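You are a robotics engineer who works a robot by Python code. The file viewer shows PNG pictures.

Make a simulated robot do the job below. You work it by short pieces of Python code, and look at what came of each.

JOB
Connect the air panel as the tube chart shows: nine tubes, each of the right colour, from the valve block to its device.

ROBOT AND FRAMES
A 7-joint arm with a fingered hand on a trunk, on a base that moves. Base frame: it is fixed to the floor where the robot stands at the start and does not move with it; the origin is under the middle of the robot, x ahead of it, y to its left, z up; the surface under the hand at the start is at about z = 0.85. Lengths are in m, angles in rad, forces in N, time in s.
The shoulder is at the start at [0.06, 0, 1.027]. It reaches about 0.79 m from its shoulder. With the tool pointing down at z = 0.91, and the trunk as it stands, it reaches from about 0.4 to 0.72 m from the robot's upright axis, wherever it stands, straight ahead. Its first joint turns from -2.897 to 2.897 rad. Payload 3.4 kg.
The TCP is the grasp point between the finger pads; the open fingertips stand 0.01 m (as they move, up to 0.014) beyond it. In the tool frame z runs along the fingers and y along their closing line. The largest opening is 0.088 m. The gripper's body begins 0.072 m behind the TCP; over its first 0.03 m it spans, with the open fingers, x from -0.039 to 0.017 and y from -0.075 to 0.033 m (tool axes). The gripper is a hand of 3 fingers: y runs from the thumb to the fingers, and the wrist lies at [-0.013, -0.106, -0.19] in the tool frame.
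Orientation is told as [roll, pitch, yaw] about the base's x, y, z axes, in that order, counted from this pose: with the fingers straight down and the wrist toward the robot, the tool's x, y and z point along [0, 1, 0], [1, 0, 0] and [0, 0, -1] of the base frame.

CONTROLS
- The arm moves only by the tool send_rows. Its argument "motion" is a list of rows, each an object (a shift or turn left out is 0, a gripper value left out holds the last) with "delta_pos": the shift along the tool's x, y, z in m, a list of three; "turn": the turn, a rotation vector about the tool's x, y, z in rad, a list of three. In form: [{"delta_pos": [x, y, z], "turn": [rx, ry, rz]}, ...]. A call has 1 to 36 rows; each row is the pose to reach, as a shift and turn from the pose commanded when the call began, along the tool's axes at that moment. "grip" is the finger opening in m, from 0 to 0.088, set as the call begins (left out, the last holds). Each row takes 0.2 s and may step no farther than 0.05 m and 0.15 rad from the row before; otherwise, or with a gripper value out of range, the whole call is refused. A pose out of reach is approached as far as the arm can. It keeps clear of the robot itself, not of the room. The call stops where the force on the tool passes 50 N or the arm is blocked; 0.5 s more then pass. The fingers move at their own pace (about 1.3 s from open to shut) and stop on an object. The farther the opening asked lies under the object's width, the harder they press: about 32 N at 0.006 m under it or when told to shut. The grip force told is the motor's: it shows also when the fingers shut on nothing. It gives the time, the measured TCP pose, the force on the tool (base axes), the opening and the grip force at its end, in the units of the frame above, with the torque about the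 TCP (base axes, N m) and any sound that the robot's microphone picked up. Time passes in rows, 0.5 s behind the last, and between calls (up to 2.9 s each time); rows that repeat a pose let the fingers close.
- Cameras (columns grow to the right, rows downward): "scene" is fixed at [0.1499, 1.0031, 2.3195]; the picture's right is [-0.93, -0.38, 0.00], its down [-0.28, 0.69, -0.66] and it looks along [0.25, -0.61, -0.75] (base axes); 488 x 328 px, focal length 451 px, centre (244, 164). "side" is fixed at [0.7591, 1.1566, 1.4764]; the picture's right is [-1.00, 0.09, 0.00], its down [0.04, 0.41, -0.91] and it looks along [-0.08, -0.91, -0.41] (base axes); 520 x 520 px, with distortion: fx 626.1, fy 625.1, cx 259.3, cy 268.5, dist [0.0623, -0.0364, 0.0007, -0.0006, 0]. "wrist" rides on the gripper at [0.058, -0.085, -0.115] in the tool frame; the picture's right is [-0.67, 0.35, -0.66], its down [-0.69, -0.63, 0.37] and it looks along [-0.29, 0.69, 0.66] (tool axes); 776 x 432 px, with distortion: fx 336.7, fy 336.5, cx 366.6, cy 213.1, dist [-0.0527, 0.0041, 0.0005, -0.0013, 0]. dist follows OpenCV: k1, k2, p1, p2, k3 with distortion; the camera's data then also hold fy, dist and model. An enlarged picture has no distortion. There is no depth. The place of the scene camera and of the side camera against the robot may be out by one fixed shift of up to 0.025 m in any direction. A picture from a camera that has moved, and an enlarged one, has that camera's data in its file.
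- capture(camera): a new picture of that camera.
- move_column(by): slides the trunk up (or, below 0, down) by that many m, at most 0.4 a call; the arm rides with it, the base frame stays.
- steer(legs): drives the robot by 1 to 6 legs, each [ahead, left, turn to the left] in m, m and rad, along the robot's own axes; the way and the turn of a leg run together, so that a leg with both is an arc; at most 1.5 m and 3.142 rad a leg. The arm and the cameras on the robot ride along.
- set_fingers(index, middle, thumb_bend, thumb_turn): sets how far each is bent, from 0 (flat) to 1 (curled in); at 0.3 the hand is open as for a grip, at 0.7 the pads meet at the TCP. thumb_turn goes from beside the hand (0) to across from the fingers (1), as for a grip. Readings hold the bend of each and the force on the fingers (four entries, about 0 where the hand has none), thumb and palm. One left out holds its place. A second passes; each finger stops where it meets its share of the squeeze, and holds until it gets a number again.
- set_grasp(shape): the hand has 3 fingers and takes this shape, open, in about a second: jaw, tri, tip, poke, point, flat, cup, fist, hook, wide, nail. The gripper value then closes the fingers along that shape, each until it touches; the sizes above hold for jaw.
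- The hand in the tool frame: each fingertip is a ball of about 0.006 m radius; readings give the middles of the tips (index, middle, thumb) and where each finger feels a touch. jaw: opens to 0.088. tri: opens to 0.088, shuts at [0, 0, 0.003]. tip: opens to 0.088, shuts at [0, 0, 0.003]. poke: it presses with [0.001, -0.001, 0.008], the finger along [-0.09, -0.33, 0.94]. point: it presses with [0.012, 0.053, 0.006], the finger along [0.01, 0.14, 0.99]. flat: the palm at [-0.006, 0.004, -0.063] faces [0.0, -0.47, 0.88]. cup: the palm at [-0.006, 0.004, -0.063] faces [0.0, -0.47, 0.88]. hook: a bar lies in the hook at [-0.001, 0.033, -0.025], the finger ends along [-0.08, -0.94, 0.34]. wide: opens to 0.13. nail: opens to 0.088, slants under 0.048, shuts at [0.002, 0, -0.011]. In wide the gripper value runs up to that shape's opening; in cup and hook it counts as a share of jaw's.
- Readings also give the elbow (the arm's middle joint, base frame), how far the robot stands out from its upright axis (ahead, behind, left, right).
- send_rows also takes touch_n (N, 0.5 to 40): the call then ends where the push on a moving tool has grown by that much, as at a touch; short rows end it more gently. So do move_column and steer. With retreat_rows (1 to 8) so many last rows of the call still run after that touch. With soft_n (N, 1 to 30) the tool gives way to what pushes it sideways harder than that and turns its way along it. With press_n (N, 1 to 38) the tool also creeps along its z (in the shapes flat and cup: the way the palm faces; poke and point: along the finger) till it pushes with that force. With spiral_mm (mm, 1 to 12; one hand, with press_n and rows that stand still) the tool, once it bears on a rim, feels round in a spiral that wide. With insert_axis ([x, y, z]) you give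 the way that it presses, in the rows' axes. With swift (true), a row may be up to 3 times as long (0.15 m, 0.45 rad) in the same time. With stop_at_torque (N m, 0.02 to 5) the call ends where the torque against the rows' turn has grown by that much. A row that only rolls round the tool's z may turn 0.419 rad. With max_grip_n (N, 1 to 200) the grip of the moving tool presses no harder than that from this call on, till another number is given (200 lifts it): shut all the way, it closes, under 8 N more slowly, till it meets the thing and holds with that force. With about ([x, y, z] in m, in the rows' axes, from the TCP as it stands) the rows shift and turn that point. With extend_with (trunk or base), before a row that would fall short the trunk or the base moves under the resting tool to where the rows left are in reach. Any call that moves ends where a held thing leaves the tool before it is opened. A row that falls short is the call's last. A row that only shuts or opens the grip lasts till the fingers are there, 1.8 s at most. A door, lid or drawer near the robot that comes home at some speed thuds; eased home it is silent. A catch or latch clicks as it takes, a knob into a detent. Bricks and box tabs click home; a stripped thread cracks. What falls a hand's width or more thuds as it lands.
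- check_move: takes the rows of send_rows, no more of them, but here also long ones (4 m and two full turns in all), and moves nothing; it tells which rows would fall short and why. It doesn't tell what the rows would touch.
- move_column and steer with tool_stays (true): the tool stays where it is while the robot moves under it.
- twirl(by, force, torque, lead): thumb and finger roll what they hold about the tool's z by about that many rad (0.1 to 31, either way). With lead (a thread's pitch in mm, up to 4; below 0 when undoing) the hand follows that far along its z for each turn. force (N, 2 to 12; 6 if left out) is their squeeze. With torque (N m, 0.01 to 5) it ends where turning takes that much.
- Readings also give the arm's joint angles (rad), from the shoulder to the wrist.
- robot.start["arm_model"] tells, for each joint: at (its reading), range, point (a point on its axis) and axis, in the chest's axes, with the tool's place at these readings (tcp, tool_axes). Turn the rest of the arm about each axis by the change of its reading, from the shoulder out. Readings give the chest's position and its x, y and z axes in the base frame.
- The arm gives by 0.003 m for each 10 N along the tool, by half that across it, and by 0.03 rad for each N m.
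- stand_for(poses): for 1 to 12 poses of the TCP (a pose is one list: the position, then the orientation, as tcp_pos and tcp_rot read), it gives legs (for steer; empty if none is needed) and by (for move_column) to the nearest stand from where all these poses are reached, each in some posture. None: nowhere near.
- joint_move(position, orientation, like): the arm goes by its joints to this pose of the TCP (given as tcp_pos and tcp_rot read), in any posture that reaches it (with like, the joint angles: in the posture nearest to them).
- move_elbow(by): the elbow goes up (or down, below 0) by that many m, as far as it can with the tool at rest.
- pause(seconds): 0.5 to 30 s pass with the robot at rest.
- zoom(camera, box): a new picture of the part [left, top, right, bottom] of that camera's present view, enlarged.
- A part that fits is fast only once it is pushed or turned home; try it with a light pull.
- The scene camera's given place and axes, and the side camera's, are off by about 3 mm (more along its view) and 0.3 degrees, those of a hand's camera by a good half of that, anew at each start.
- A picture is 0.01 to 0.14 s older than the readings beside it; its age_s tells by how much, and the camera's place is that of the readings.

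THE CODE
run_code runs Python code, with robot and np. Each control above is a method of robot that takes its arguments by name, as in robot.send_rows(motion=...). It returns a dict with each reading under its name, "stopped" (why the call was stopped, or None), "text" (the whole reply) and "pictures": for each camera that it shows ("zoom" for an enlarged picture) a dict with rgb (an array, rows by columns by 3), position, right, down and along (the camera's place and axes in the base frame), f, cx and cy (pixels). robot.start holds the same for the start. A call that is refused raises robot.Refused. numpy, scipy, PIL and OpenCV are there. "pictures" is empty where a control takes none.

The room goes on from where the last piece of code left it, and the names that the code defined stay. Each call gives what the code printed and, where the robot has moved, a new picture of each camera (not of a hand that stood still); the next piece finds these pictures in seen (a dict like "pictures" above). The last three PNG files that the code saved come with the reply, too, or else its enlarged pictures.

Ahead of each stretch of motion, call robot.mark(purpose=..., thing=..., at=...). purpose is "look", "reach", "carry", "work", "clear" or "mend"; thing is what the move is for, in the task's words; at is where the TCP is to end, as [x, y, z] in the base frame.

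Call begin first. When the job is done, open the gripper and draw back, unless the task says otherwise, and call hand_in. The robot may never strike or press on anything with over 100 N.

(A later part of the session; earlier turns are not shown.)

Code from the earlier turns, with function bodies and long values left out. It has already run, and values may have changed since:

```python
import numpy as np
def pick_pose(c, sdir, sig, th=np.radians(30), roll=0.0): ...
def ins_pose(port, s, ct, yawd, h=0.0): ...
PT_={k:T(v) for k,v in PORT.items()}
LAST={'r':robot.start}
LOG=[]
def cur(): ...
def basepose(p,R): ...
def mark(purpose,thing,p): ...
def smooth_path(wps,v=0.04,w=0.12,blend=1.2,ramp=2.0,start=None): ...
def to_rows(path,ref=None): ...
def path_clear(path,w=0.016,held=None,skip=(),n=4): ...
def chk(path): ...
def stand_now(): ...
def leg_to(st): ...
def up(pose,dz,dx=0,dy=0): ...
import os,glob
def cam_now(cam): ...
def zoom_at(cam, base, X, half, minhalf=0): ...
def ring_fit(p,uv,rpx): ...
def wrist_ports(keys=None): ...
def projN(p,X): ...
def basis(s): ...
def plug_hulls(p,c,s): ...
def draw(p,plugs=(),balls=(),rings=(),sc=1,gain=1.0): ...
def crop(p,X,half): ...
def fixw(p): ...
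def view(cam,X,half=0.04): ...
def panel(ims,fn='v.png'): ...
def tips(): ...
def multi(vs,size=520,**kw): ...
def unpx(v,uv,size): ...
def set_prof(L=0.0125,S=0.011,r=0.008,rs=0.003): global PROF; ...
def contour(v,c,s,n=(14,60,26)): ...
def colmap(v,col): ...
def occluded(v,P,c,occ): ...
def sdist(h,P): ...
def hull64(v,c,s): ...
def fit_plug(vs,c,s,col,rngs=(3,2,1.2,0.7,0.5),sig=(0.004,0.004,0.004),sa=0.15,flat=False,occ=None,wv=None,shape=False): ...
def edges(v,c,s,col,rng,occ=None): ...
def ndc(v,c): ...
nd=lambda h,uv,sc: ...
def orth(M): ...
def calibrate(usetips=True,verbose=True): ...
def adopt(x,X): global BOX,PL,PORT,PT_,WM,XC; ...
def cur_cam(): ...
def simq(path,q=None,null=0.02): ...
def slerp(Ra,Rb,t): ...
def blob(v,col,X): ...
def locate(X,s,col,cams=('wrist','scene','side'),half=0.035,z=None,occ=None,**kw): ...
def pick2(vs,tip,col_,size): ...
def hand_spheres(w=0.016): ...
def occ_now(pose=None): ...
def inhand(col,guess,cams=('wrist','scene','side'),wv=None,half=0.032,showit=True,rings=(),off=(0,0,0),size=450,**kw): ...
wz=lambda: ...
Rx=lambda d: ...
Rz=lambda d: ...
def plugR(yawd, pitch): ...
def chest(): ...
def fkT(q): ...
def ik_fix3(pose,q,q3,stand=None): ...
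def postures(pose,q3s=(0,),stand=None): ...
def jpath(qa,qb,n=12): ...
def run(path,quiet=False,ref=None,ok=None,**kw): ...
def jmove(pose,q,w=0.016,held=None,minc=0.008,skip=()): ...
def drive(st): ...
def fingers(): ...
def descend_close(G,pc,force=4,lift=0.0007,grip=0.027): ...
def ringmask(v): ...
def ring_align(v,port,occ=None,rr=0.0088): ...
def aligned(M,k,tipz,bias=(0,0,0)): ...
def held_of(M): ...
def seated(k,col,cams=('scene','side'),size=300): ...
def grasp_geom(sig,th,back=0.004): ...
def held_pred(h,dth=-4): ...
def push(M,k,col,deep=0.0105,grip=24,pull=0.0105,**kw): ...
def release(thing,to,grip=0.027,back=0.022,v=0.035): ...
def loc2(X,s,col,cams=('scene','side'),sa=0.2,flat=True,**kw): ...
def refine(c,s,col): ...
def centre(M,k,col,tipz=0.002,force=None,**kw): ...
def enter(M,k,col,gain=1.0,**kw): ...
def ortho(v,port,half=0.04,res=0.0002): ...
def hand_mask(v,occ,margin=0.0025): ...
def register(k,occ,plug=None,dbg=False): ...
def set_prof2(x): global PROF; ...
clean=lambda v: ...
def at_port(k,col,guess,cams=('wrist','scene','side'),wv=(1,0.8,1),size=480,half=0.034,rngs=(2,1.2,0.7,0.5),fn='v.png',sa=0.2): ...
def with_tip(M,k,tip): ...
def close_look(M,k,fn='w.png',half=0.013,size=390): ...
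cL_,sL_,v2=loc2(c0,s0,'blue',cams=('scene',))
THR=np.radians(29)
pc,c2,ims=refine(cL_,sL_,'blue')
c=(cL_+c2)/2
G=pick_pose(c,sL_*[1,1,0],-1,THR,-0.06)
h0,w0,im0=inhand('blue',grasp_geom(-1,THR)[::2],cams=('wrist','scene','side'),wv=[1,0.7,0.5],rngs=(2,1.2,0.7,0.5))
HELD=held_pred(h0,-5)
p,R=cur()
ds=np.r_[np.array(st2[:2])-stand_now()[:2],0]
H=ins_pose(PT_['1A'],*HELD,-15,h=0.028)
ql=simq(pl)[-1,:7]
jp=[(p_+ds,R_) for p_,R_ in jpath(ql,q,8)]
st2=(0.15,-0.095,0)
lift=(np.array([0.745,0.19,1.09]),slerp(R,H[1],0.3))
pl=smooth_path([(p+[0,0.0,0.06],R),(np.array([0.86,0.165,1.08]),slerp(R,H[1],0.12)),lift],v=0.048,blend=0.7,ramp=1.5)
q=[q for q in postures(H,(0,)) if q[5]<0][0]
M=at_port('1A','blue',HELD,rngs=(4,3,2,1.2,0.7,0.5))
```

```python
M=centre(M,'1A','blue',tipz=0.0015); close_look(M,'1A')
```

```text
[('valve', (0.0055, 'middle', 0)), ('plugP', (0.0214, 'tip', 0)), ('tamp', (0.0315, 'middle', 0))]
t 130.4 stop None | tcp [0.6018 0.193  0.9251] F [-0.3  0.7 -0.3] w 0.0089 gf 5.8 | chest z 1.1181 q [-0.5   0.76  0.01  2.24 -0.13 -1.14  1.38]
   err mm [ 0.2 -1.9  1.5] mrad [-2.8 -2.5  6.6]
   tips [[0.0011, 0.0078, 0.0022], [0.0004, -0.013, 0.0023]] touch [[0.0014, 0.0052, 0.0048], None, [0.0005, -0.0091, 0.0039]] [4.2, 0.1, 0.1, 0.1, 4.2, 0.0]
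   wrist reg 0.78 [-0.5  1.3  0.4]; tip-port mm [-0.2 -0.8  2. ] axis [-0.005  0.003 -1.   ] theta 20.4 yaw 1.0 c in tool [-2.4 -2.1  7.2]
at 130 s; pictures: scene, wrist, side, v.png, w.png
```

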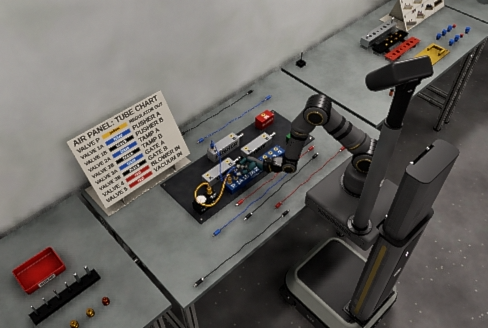

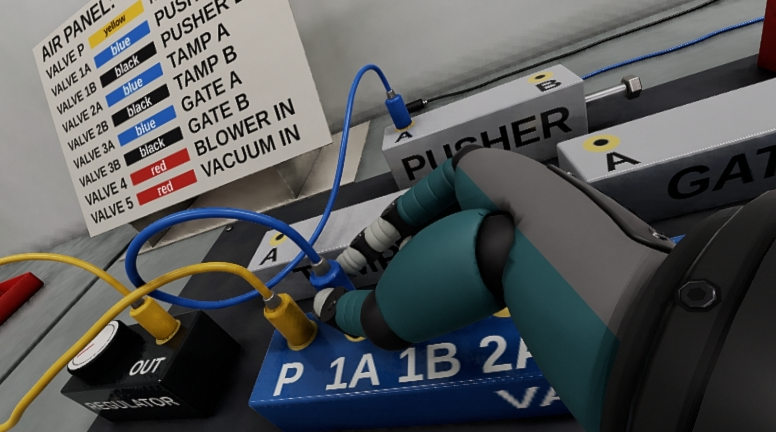

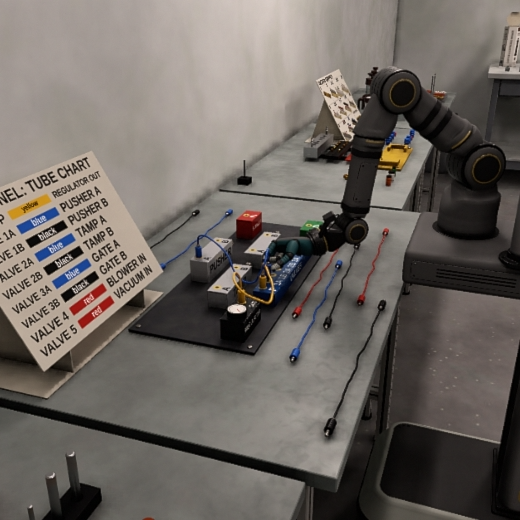

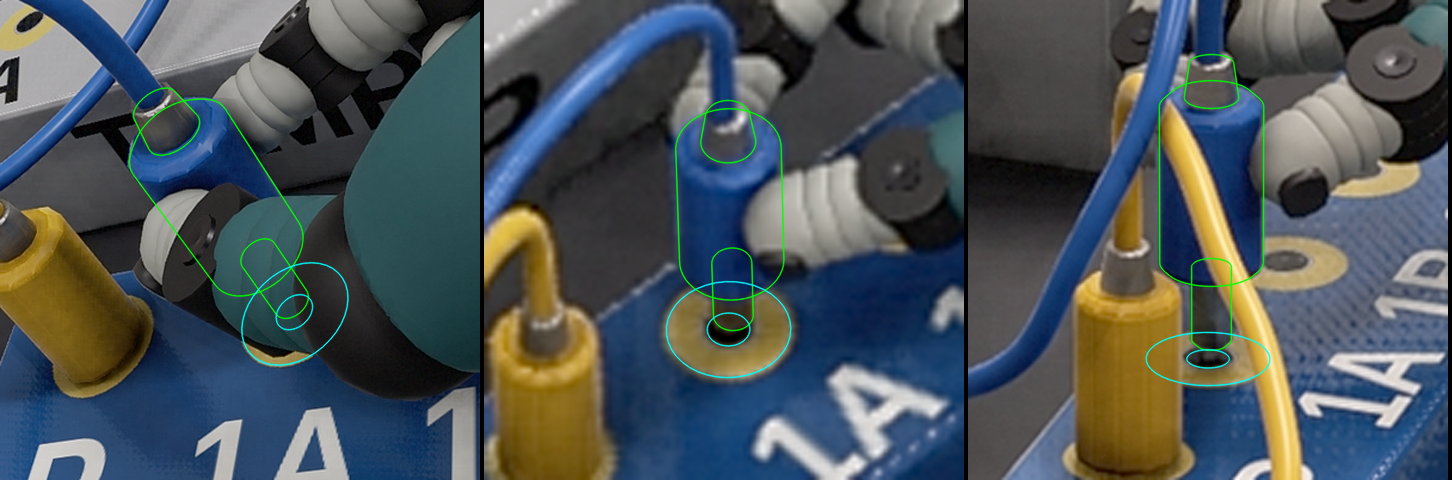

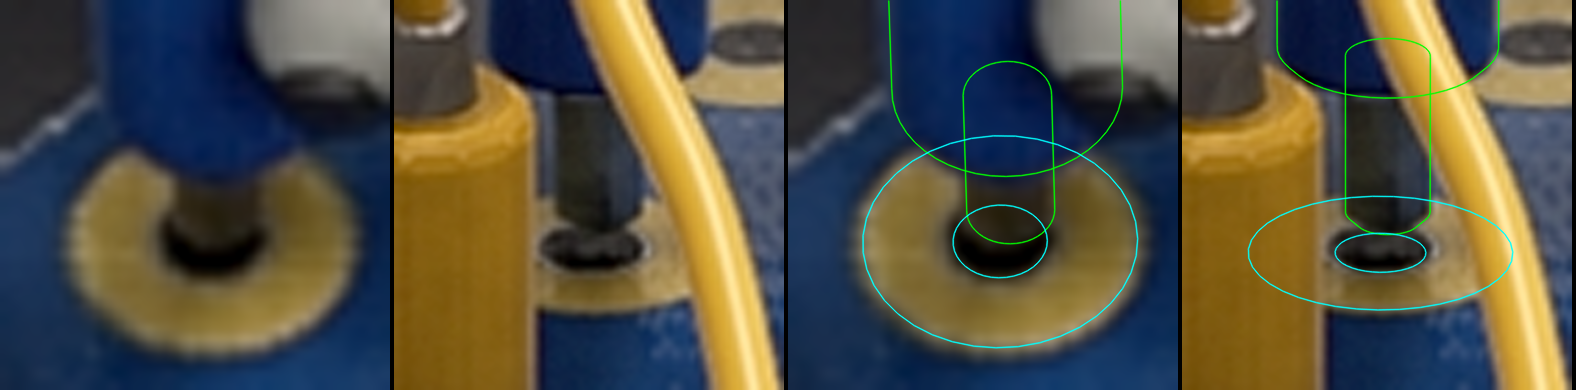

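```python
mark('work','blue tube into VALVE 1A',PT_['1A']+[0,0,0.016])
M=enter(with_tip(M,'1A',(-0.35,-0.35,2.0)),'1A','blue'); os.remove('w.png')
```

```text
t 131.9 stop stopped in row 4: the force on the tool changed by as much as was asked; the commanded pose now lies on the row's line, as far along as the tool got | tcp [0.6005 0.1931 0.9208] F [0.1 0.4 0.2] w 0.0087 gf 5.9 | chest z 1.1181 q [-0.5   0.78  0.02  2.23 -0.13 -1.14  1.38]
   err mm [-1.  -0.9  3.8] mrad [-0.1  0.7  3.9]
   tips [[0.001, 0.0091, 0.0032], [0.0015, -0.0121, 0.0016]] touch [[0.0013, 0.0048, 0.0054], None, [0.0012, -0.0079, 0.0036]] [4.5, 0.0, 0.0, 0.0, 4.4, 0.1]
   wrist reg 0.80 [-1.2  0.7 -0.6]; tip-port mm [ 0.8  0.2 -0.9] axis [-0.006 -0.011 -1.   ] theta 19.6 yaw 1.2 c in tool [-0.5 -1.8  6.6]
at 132 s; pictures: scene, wrist, side, v.png
```

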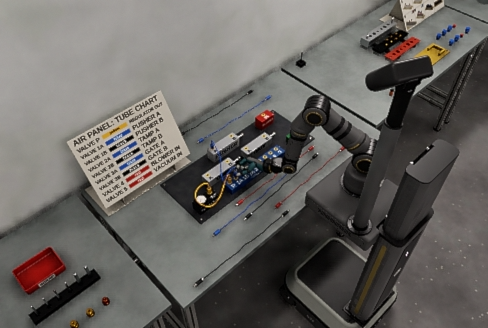

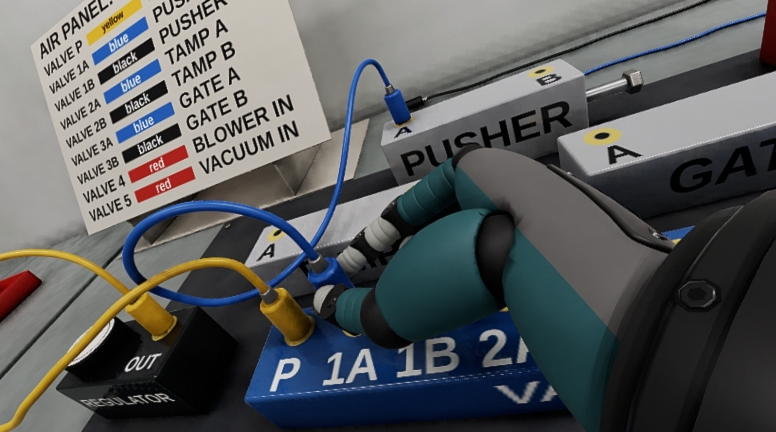

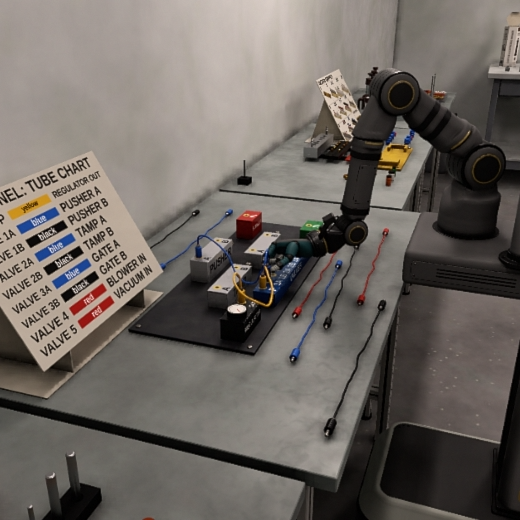

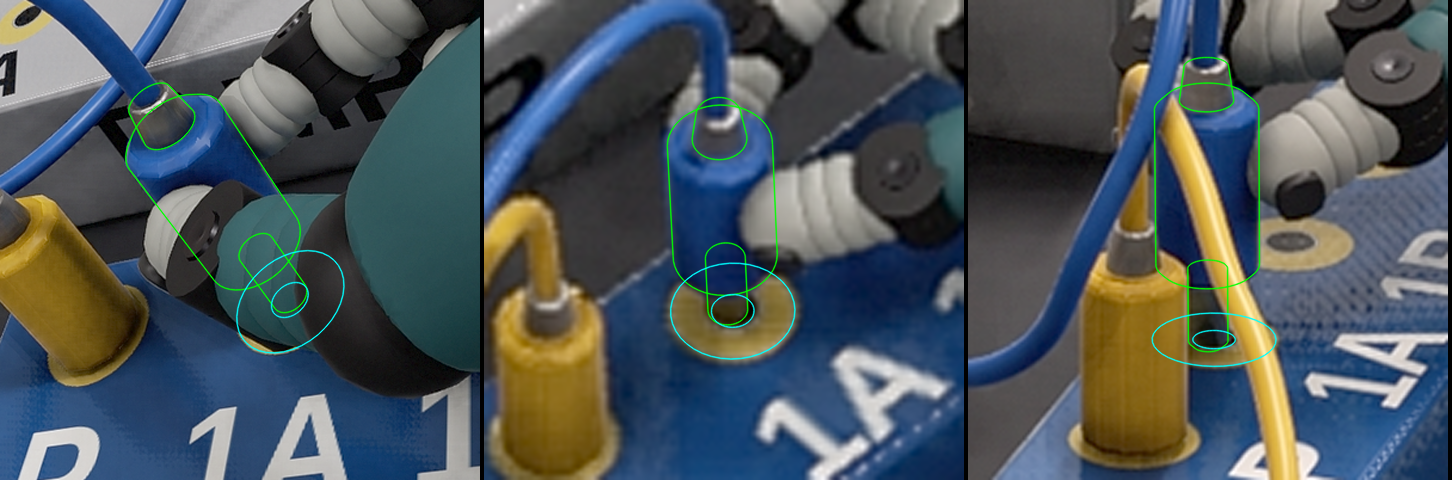

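```python
close_look(M,'1A')
```

```text
at 132 s; pictures: w.png
```

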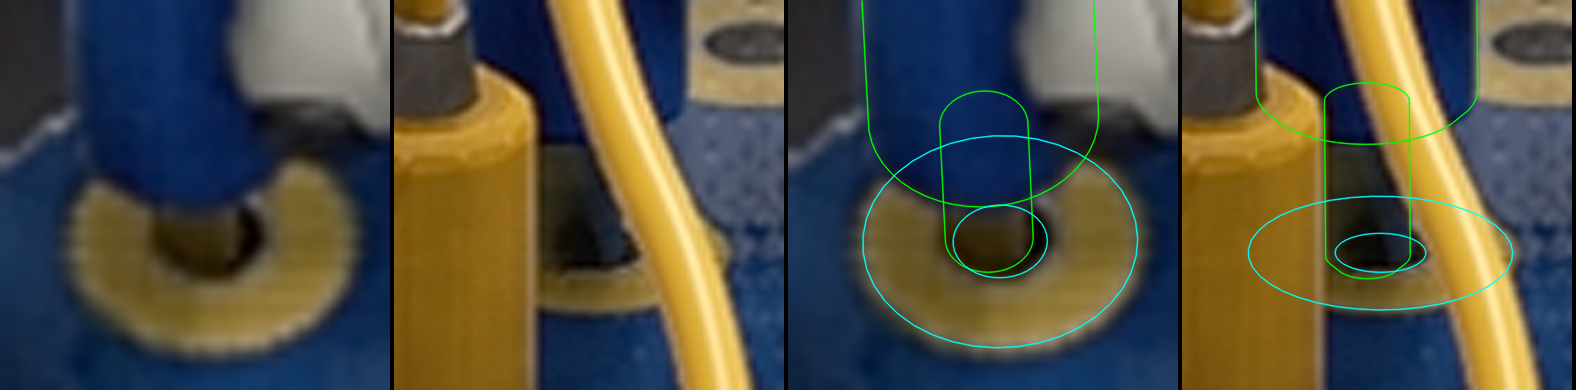

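```python
def slide_in(M,k,col,off,**kw):
    (p,R),c,s=M; d=-np.array([off[0],off[1],0])*1e-3; z=(c+s*0.025)[2]-PT_[k][2]; D=-0.0055-z
    r=run([(p+d+[0,0,dz],R) for dz in(0.0002,0.0,D*0.4,D*0.75,D)],ref=M[0],touch_n=4); fingers()
    return at_port(k,col,held_of(M),**kw)
M=slide_in(M,'1A','blue',(0.6,1.0)); os.remove('w.png')
```

```text
t 133.6 stop stopped in row 5: the held thing left the tool; the commanded pose is now the measured one | tcp [0.6019 0.1933 0.9174] F [ 0.1 -0.5 -0.9] w 0.0002 gf 0.5 | chest z 1.1181 q [-0.5   0.79  0.02  2.23 -0.14 -1.15  1.38]
   err mm [ 0.6 -0.6  2.4] mrad [ 1.5 -1.7 -1.3]
Traceback (most recent call last):
  File "code77", line 6, in <module>
    M=slide_in(M,'1A','blue',(0.6,1.0)); os.remove('w.png')
  File "code77", line 4, in slide_in
    r=run([(p+d+[0,0,dz],R) for dz in(0.0002,0.0,D*0.4,D*0.75,D)],ref=M[0],touch_n=4); fingers()
  File "code35", line 6, in run
    if r['stopped'] and not('touch_n' in kw and 'as much as was asked' in r['stopped']) and not ok: raise RuntimeError(r['stopped'])
                                                                                                    ^^^^^^^^^^^^^^^^^^^^^^^^^^^^^^^^
RuntimeError: stopped in row 5: the held thing left the tool; the commanded pose is now the measured one
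at 134 s; pictures: scene, wrist, side
```

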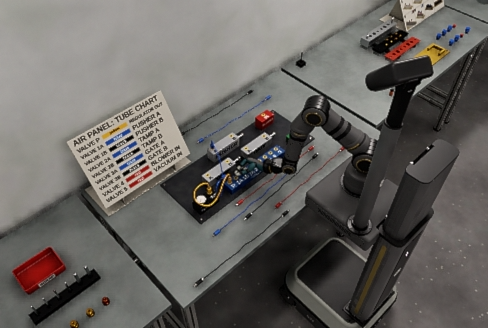

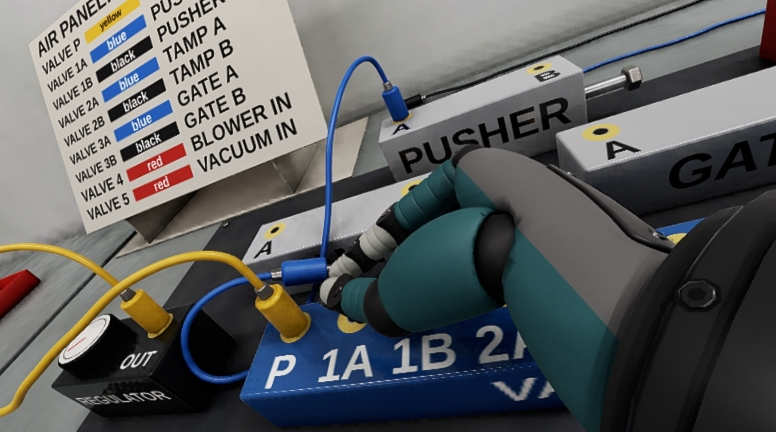

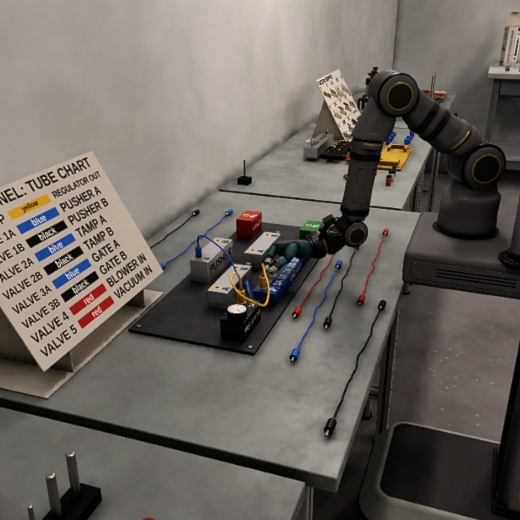

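```python
os.remove('w.png')
X=np.array([0.645,0.235,0.90])
panel(multi([view('wrist',X,0.09),view('scene',X,0.11),view('side',X,0.11)],540,gain=1.4))
for l in LOG:
    if l.get('touch') and l['touch'][0] and l['touch'][2] and l['shape']=='tip': print(l['time'],round((l['touch'][0][0]+l['touch'][2][0])*500,1),round((l['touch'][0][2]+l['touch'][2][2])*500,1),end=' | ')
```

```text
27.0 0.4 2.8 | 28.2 0.6 3.5 | 31.2 0.6 3.2 | 36.8 0.9 3.8 | 55.1 -0.4 3.7 | 59.2 0.1 3.9 | 60.3 -0.5 4.2 | 60.8 -0.3 4.0 | 62.4 0.4 4.5 | 63.8 -1.2 3.9 | 65.0 -0.9 2.8 | 66.2 1.4 4.9 | 76.7 0.6 2.9 | 80.6 0.0 3.3 | 82.8 0.8 3.3 | 84.6 0.2 3.7 | 87.2 0.5 3.4 | 87.9 1.2 2.9 | 99.5 0.9 2.9 | 101.5 0.2 3.1 | 104.0 1.4 4.0 | 105.1 1.4 4.2 | 106.6 2.1 4.0 | 108.2 1.1 4.3 | 108.8 0.6 4.0 | 110.6 0.2 3.8 | 112.8 0.7 5.4 | 121.8 1.2 3.8 | 124.3 1.2 3.4 | 125.7 0.9 4.2 | 128.7 0.9 4.6 | 130.4 0.9 4.3 | 131.9 1.2 4.5 |
at 134 s; pictures: v.png
```

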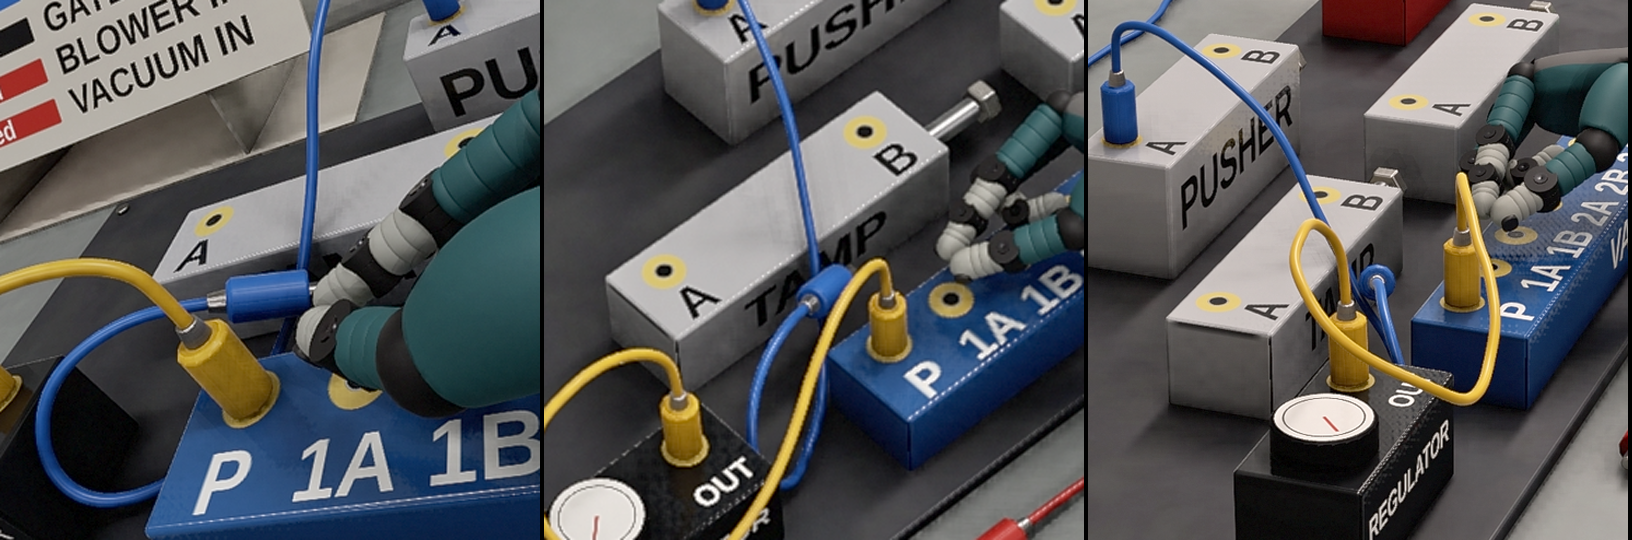

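```python
import inspect, os, time
for f in os.listdir('.'):
    if f.endswith('.png'): os.remove(f)
X=np.array([0.635,0.235,0.895])
vs=[view(cm,X,0.06) for cm in('scene','side','wrist')]
panel(multi(vs,600,gain=1.3),'v.png')
vs2=[view(cm,np.array([0.66,0.22,0.9]),0.2) for cm in('scene','side')]
panel(multi(vs2,800,gain=1.2),'w.png')
from PIL import Image
Image.fromarray(robot.capture(camera='wrist')['pictures']['wrist']['rgb']).save('x.png')
print(cur(), LAST['r'].keys())
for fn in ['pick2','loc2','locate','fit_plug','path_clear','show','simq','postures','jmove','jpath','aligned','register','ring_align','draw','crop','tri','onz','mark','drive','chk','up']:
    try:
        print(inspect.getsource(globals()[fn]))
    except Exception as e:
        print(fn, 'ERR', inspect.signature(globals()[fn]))
```

```text
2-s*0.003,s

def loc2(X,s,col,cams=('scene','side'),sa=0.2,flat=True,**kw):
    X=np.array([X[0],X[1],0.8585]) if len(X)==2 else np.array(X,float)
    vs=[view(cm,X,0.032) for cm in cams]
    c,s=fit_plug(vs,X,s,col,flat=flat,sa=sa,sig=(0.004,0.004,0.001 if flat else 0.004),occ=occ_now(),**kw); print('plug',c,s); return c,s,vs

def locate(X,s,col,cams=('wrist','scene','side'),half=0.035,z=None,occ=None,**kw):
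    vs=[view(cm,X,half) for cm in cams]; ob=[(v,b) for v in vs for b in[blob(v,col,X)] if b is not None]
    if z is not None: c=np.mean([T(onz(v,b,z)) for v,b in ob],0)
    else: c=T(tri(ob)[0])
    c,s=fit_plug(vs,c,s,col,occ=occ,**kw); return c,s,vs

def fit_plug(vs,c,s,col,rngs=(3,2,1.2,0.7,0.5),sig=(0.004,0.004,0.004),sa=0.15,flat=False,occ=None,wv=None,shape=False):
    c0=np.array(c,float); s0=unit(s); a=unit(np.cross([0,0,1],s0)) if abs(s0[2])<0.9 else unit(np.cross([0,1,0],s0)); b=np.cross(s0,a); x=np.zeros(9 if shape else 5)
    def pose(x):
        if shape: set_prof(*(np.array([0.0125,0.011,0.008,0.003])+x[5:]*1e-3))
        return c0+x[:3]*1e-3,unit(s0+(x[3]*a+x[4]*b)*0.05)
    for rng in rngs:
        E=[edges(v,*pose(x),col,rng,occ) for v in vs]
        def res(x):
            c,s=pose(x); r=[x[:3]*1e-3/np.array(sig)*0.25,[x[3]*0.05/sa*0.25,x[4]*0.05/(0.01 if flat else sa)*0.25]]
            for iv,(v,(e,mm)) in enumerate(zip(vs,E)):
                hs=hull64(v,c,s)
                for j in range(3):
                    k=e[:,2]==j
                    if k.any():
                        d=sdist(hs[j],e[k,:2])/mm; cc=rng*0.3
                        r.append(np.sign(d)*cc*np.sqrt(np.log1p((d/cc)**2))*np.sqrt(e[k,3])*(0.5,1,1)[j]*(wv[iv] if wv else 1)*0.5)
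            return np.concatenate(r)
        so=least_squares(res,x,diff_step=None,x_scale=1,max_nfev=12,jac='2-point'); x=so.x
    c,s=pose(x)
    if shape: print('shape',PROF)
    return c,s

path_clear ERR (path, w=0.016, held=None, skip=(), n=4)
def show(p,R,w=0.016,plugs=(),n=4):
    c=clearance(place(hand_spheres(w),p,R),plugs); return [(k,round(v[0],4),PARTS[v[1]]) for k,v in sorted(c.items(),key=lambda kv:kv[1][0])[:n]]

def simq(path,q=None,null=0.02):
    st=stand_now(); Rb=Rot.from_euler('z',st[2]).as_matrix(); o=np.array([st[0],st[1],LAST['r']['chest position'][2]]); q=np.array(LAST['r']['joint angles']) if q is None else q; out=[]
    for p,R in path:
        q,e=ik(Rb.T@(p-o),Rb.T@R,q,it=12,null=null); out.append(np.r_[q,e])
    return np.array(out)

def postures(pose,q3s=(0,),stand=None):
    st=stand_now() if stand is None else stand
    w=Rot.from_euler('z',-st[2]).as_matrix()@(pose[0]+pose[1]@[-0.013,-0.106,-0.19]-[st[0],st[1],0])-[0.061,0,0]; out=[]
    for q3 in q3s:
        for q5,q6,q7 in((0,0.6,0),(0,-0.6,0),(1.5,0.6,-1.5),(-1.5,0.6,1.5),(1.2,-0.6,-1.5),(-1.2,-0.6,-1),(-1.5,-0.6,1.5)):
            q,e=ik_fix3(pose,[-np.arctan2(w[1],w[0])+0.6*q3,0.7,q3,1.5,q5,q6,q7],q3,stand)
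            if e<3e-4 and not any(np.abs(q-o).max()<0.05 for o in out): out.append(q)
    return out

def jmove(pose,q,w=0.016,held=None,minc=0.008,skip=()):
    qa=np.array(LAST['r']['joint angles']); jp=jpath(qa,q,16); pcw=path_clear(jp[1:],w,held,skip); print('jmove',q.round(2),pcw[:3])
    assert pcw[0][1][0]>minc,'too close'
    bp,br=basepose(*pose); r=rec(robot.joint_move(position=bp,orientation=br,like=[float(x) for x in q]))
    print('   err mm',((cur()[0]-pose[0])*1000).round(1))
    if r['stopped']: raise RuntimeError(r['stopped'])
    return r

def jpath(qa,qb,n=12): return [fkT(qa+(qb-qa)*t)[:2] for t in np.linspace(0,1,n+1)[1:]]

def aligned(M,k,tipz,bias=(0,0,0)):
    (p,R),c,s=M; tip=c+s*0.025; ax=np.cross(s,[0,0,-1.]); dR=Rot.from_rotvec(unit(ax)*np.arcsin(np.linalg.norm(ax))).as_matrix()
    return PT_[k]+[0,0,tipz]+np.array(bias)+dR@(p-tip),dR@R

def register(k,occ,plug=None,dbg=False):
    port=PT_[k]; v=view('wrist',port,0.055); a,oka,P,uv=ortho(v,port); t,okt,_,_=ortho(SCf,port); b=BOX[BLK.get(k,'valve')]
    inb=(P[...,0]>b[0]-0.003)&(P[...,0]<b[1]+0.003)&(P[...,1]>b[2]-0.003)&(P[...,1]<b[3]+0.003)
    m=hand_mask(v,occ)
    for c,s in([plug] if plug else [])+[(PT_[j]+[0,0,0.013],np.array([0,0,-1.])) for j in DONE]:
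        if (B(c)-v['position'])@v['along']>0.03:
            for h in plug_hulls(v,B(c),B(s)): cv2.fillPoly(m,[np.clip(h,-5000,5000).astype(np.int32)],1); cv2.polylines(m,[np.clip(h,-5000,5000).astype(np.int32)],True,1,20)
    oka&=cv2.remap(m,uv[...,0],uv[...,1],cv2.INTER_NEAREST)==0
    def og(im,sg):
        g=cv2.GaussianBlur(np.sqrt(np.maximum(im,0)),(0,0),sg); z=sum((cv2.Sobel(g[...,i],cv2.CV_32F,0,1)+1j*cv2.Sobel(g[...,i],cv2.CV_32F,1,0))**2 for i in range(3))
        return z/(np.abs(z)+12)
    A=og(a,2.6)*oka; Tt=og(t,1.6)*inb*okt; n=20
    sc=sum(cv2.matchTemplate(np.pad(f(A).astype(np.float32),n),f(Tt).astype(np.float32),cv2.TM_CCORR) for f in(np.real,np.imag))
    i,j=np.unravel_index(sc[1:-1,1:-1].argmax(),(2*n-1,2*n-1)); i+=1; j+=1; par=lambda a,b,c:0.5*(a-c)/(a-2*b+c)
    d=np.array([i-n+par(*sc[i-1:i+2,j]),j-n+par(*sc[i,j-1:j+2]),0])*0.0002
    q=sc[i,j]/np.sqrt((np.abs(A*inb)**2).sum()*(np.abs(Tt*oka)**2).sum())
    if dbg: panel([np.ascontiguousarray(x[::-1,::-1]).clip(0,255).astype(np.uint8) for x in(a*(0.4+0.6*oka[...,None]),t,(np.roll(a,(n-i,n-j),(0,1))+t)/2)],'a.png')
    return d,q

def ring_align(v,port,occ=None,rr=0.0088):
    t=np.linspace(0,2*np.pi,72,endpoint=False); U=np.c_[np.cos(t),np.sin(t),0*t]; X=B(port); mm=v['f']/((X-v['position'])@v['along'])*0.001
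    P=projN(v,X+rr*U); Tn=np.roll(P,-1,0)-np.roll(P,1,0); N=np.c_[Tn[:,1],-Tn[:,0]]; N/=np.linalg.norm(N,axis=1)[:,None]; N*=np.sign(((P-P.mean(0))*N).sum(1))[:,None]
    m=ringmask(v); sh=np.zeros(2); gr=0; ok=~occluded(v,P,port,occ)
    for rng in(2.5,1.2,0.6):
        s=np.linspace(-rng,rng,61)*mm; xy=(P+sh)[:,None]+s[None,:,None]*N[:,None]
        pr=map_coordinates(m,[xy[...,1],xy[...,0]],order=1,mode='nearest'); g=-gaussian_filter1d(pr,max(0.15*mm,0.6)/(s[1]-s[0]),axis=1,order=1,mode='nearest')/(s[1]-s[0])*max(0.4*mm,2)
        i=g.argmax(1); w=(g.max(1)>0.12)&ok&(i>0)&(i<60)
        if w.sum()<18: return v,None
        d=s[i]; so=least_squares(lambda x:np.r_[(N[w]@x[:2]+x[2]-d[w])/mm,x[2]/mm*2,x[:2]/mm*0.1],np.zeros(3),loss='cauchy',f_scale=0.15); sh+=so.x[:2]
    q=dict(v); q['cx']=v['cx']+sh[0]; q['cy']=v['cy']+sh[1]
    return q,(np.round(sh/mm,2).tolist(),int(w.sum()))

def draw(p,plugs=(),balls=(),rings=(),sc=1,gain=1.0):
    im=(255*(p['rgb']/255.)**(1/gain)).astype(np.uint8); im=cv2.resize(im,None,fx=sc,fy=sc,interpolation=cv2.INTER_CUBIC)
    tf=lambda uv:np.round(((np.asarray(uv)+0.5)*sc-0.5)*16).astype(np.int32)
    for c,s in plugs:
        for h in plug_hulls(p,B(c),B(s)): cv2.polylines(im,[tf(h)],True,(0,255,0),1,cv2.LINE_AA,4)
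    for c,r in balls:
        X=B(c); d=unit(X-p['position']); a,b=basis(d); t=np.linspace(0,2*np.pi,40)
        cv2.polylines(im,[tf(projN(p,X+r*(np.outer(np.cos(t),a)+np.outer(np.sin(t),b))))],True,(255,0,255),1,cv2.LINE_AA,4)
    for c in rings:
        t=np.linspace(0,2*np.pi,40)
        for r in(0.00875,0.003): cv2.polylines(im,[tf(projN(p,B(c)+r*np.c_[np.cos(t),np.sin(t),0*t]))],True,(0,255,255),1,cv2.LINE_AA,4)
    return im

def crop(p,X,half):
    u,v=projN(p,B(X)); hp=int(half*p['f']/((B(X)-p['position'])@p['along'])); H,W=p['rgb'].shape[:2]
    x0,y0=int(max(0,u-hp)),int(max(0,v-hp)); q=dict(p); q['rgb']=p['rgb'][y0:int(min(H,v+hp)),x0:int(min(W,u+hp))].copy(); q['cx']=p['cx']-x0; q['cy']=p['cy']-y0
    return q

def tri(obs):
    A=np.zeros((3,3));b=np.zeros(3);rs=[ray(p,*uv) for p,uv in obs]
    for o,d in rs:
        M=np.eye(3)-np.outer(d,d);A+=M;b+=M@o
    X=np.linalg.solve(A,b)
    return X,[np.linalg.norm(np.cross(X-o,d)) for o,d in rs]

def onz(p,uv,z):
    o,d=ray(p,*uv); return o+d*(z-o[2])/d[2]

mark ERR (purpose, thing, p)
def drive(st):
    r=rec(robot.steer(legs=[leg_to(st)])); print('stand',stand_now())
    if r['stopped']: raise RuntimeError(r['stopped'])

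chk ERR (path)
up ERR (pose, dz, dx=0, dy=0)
at 134 s; pictures: v.png, w.png, x.png
```

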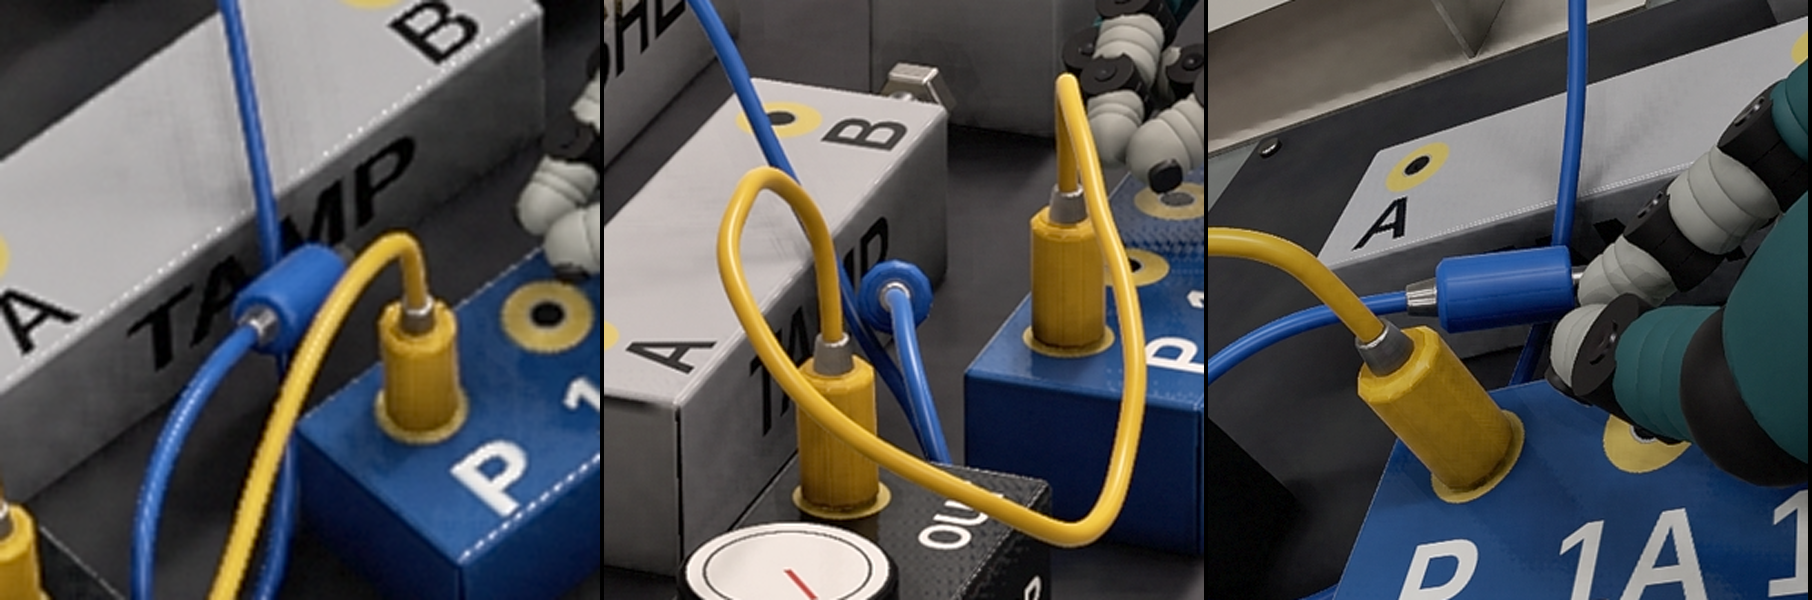

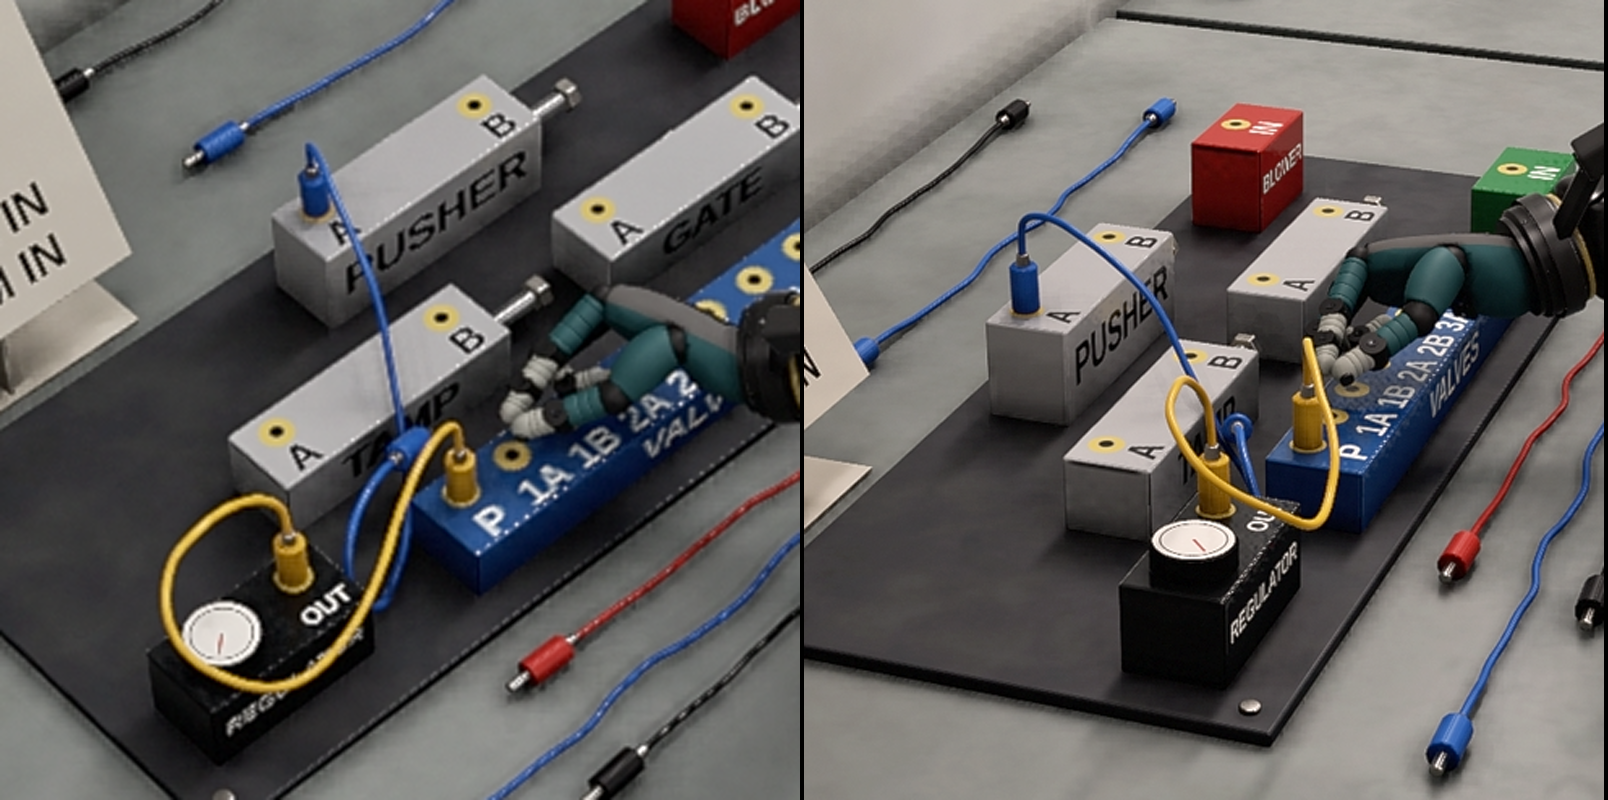

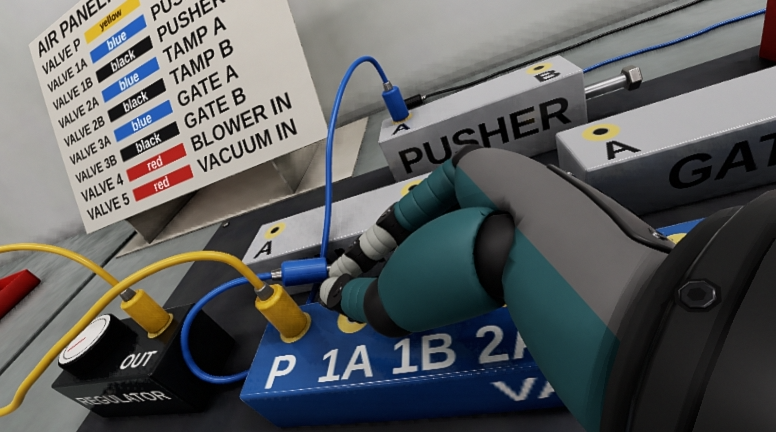

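```python
for f in os.listdir('.'):
    if f.endswith('.png'): os.remove(f)
c,s=fit_plug([view(cm,X,0.04) for cm in('wrist','scene','side')],[0.638,0.232,0.892],[0,-1,0],'blue',occ=occ_now(),sa=0.3,rngs=(6,4,3,2,1.2,0.7,0.5))
print(c,s)
vs=[view(cm,c,0.04) for cm in('wrist','scene','side')]
panel(multi(vs,500,plugs=[(c,s)],gain=1.3),'v.png')
print(type(LOG),len(LOG)); print(LAST['r']['text'])
print([ (j['range']) for j in robot.start['arm_model']['joints']] if 'joints' in robot.start['arm_model'] else robot.start['arm_model'])
```

```text
[0.6383 0.2365 0.8953] [ 0.2133 -0.9139 -0.3454]
<class 'list'> 60
time: 133.6
tcp_pos: [0.6275, -0.077, 0.9174]
tcp_rot: [1.218, 0.022, -0.693]
contact_force: [-0.1, -0.5, -0.9]
wrist_torque: [0.0, 0.0, 0.04]
gripper_width: 0.0002
grasp_force: 0.5
shape: tip
bend: [0.7, 0.93, 0.69, 1.0]
finger forces: [0.1, 0.0, 0.1, 0.0, 0.0, 0.1]
fingertips: [[0.0012, 0.0044, 0.0029], [-0.0067, -0.0034, -0.0392], [0.0, -0.0065, 0.0022]]
joint angles: [-0.503, 0.789, 0.017, 2.227, -0.136, -1.15, 1.377]
elbow: [0.3562, -0.1617, 1.2787]
joints allow a turn about the tool's z of: [4.014, -6.109]
trunk travel left (down, up): [-0.591, -0.001]
robot x, y, heading: [0.094, -0.1504, -0.444]
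stands out: [0.48, 0.266, 0.307, 0.28]
chest position: [0.095, -0.1474, 1.1181]
chest axes: [[0.9051, -0.4252, 0.0003], [0.4252, 0.9051, -0.0009], [0.0001, 0.0009, 1.0]]
stopped in row 5: the held thing left the tool; the commanded pose is now the measured one
{'at': [2.15007, 0.26983, 0.68452, 1.16675, 0.47787, 1.68896, -1.41249], 'range': [[-2.86234, 2.86234], [-1.46608, 2.05949], [-2.56563, 2.56563], [0.03491, 2.56563], [-2.86234, 2.86234], [-2.00713, 2.00713], [-3.00197, 3.00197]], 'point': [[0.0608, 0.0001, -0.1532], [0.061, 0.0001, 0.0003], [0.0497, -0.0173, 0.0756], [0.0274, -0.0912, 0.2442], [0.0265, -0.1827, 0.2961], [0.0378, -0.3898, 0.3361], [0.0799, -0.3898, 0.2802]], 'axis': [[-0.001, -0.0001, -1.0], [0.8368, -0.5474, -0.0008], [-0.145, -0.223, 0.964], [0.9821, 0.0858, 0.1676], [0.0534, -0.9805, 0.189], [0.789, 0.1575, 0.5939], [0.6015, -0.0011, -0.7989]], 'slides': [False, False, False, False, False, False, False], 'tcp': [0.1436, -0.3773, 0.1462], 'tool_axes': [[0.0007, 1.0, -0.0008], [1.0, -0.0007, -0.0004], [-0.0004, -0.0008, -1.0]]}
at 134 s; pictures: v.png
```

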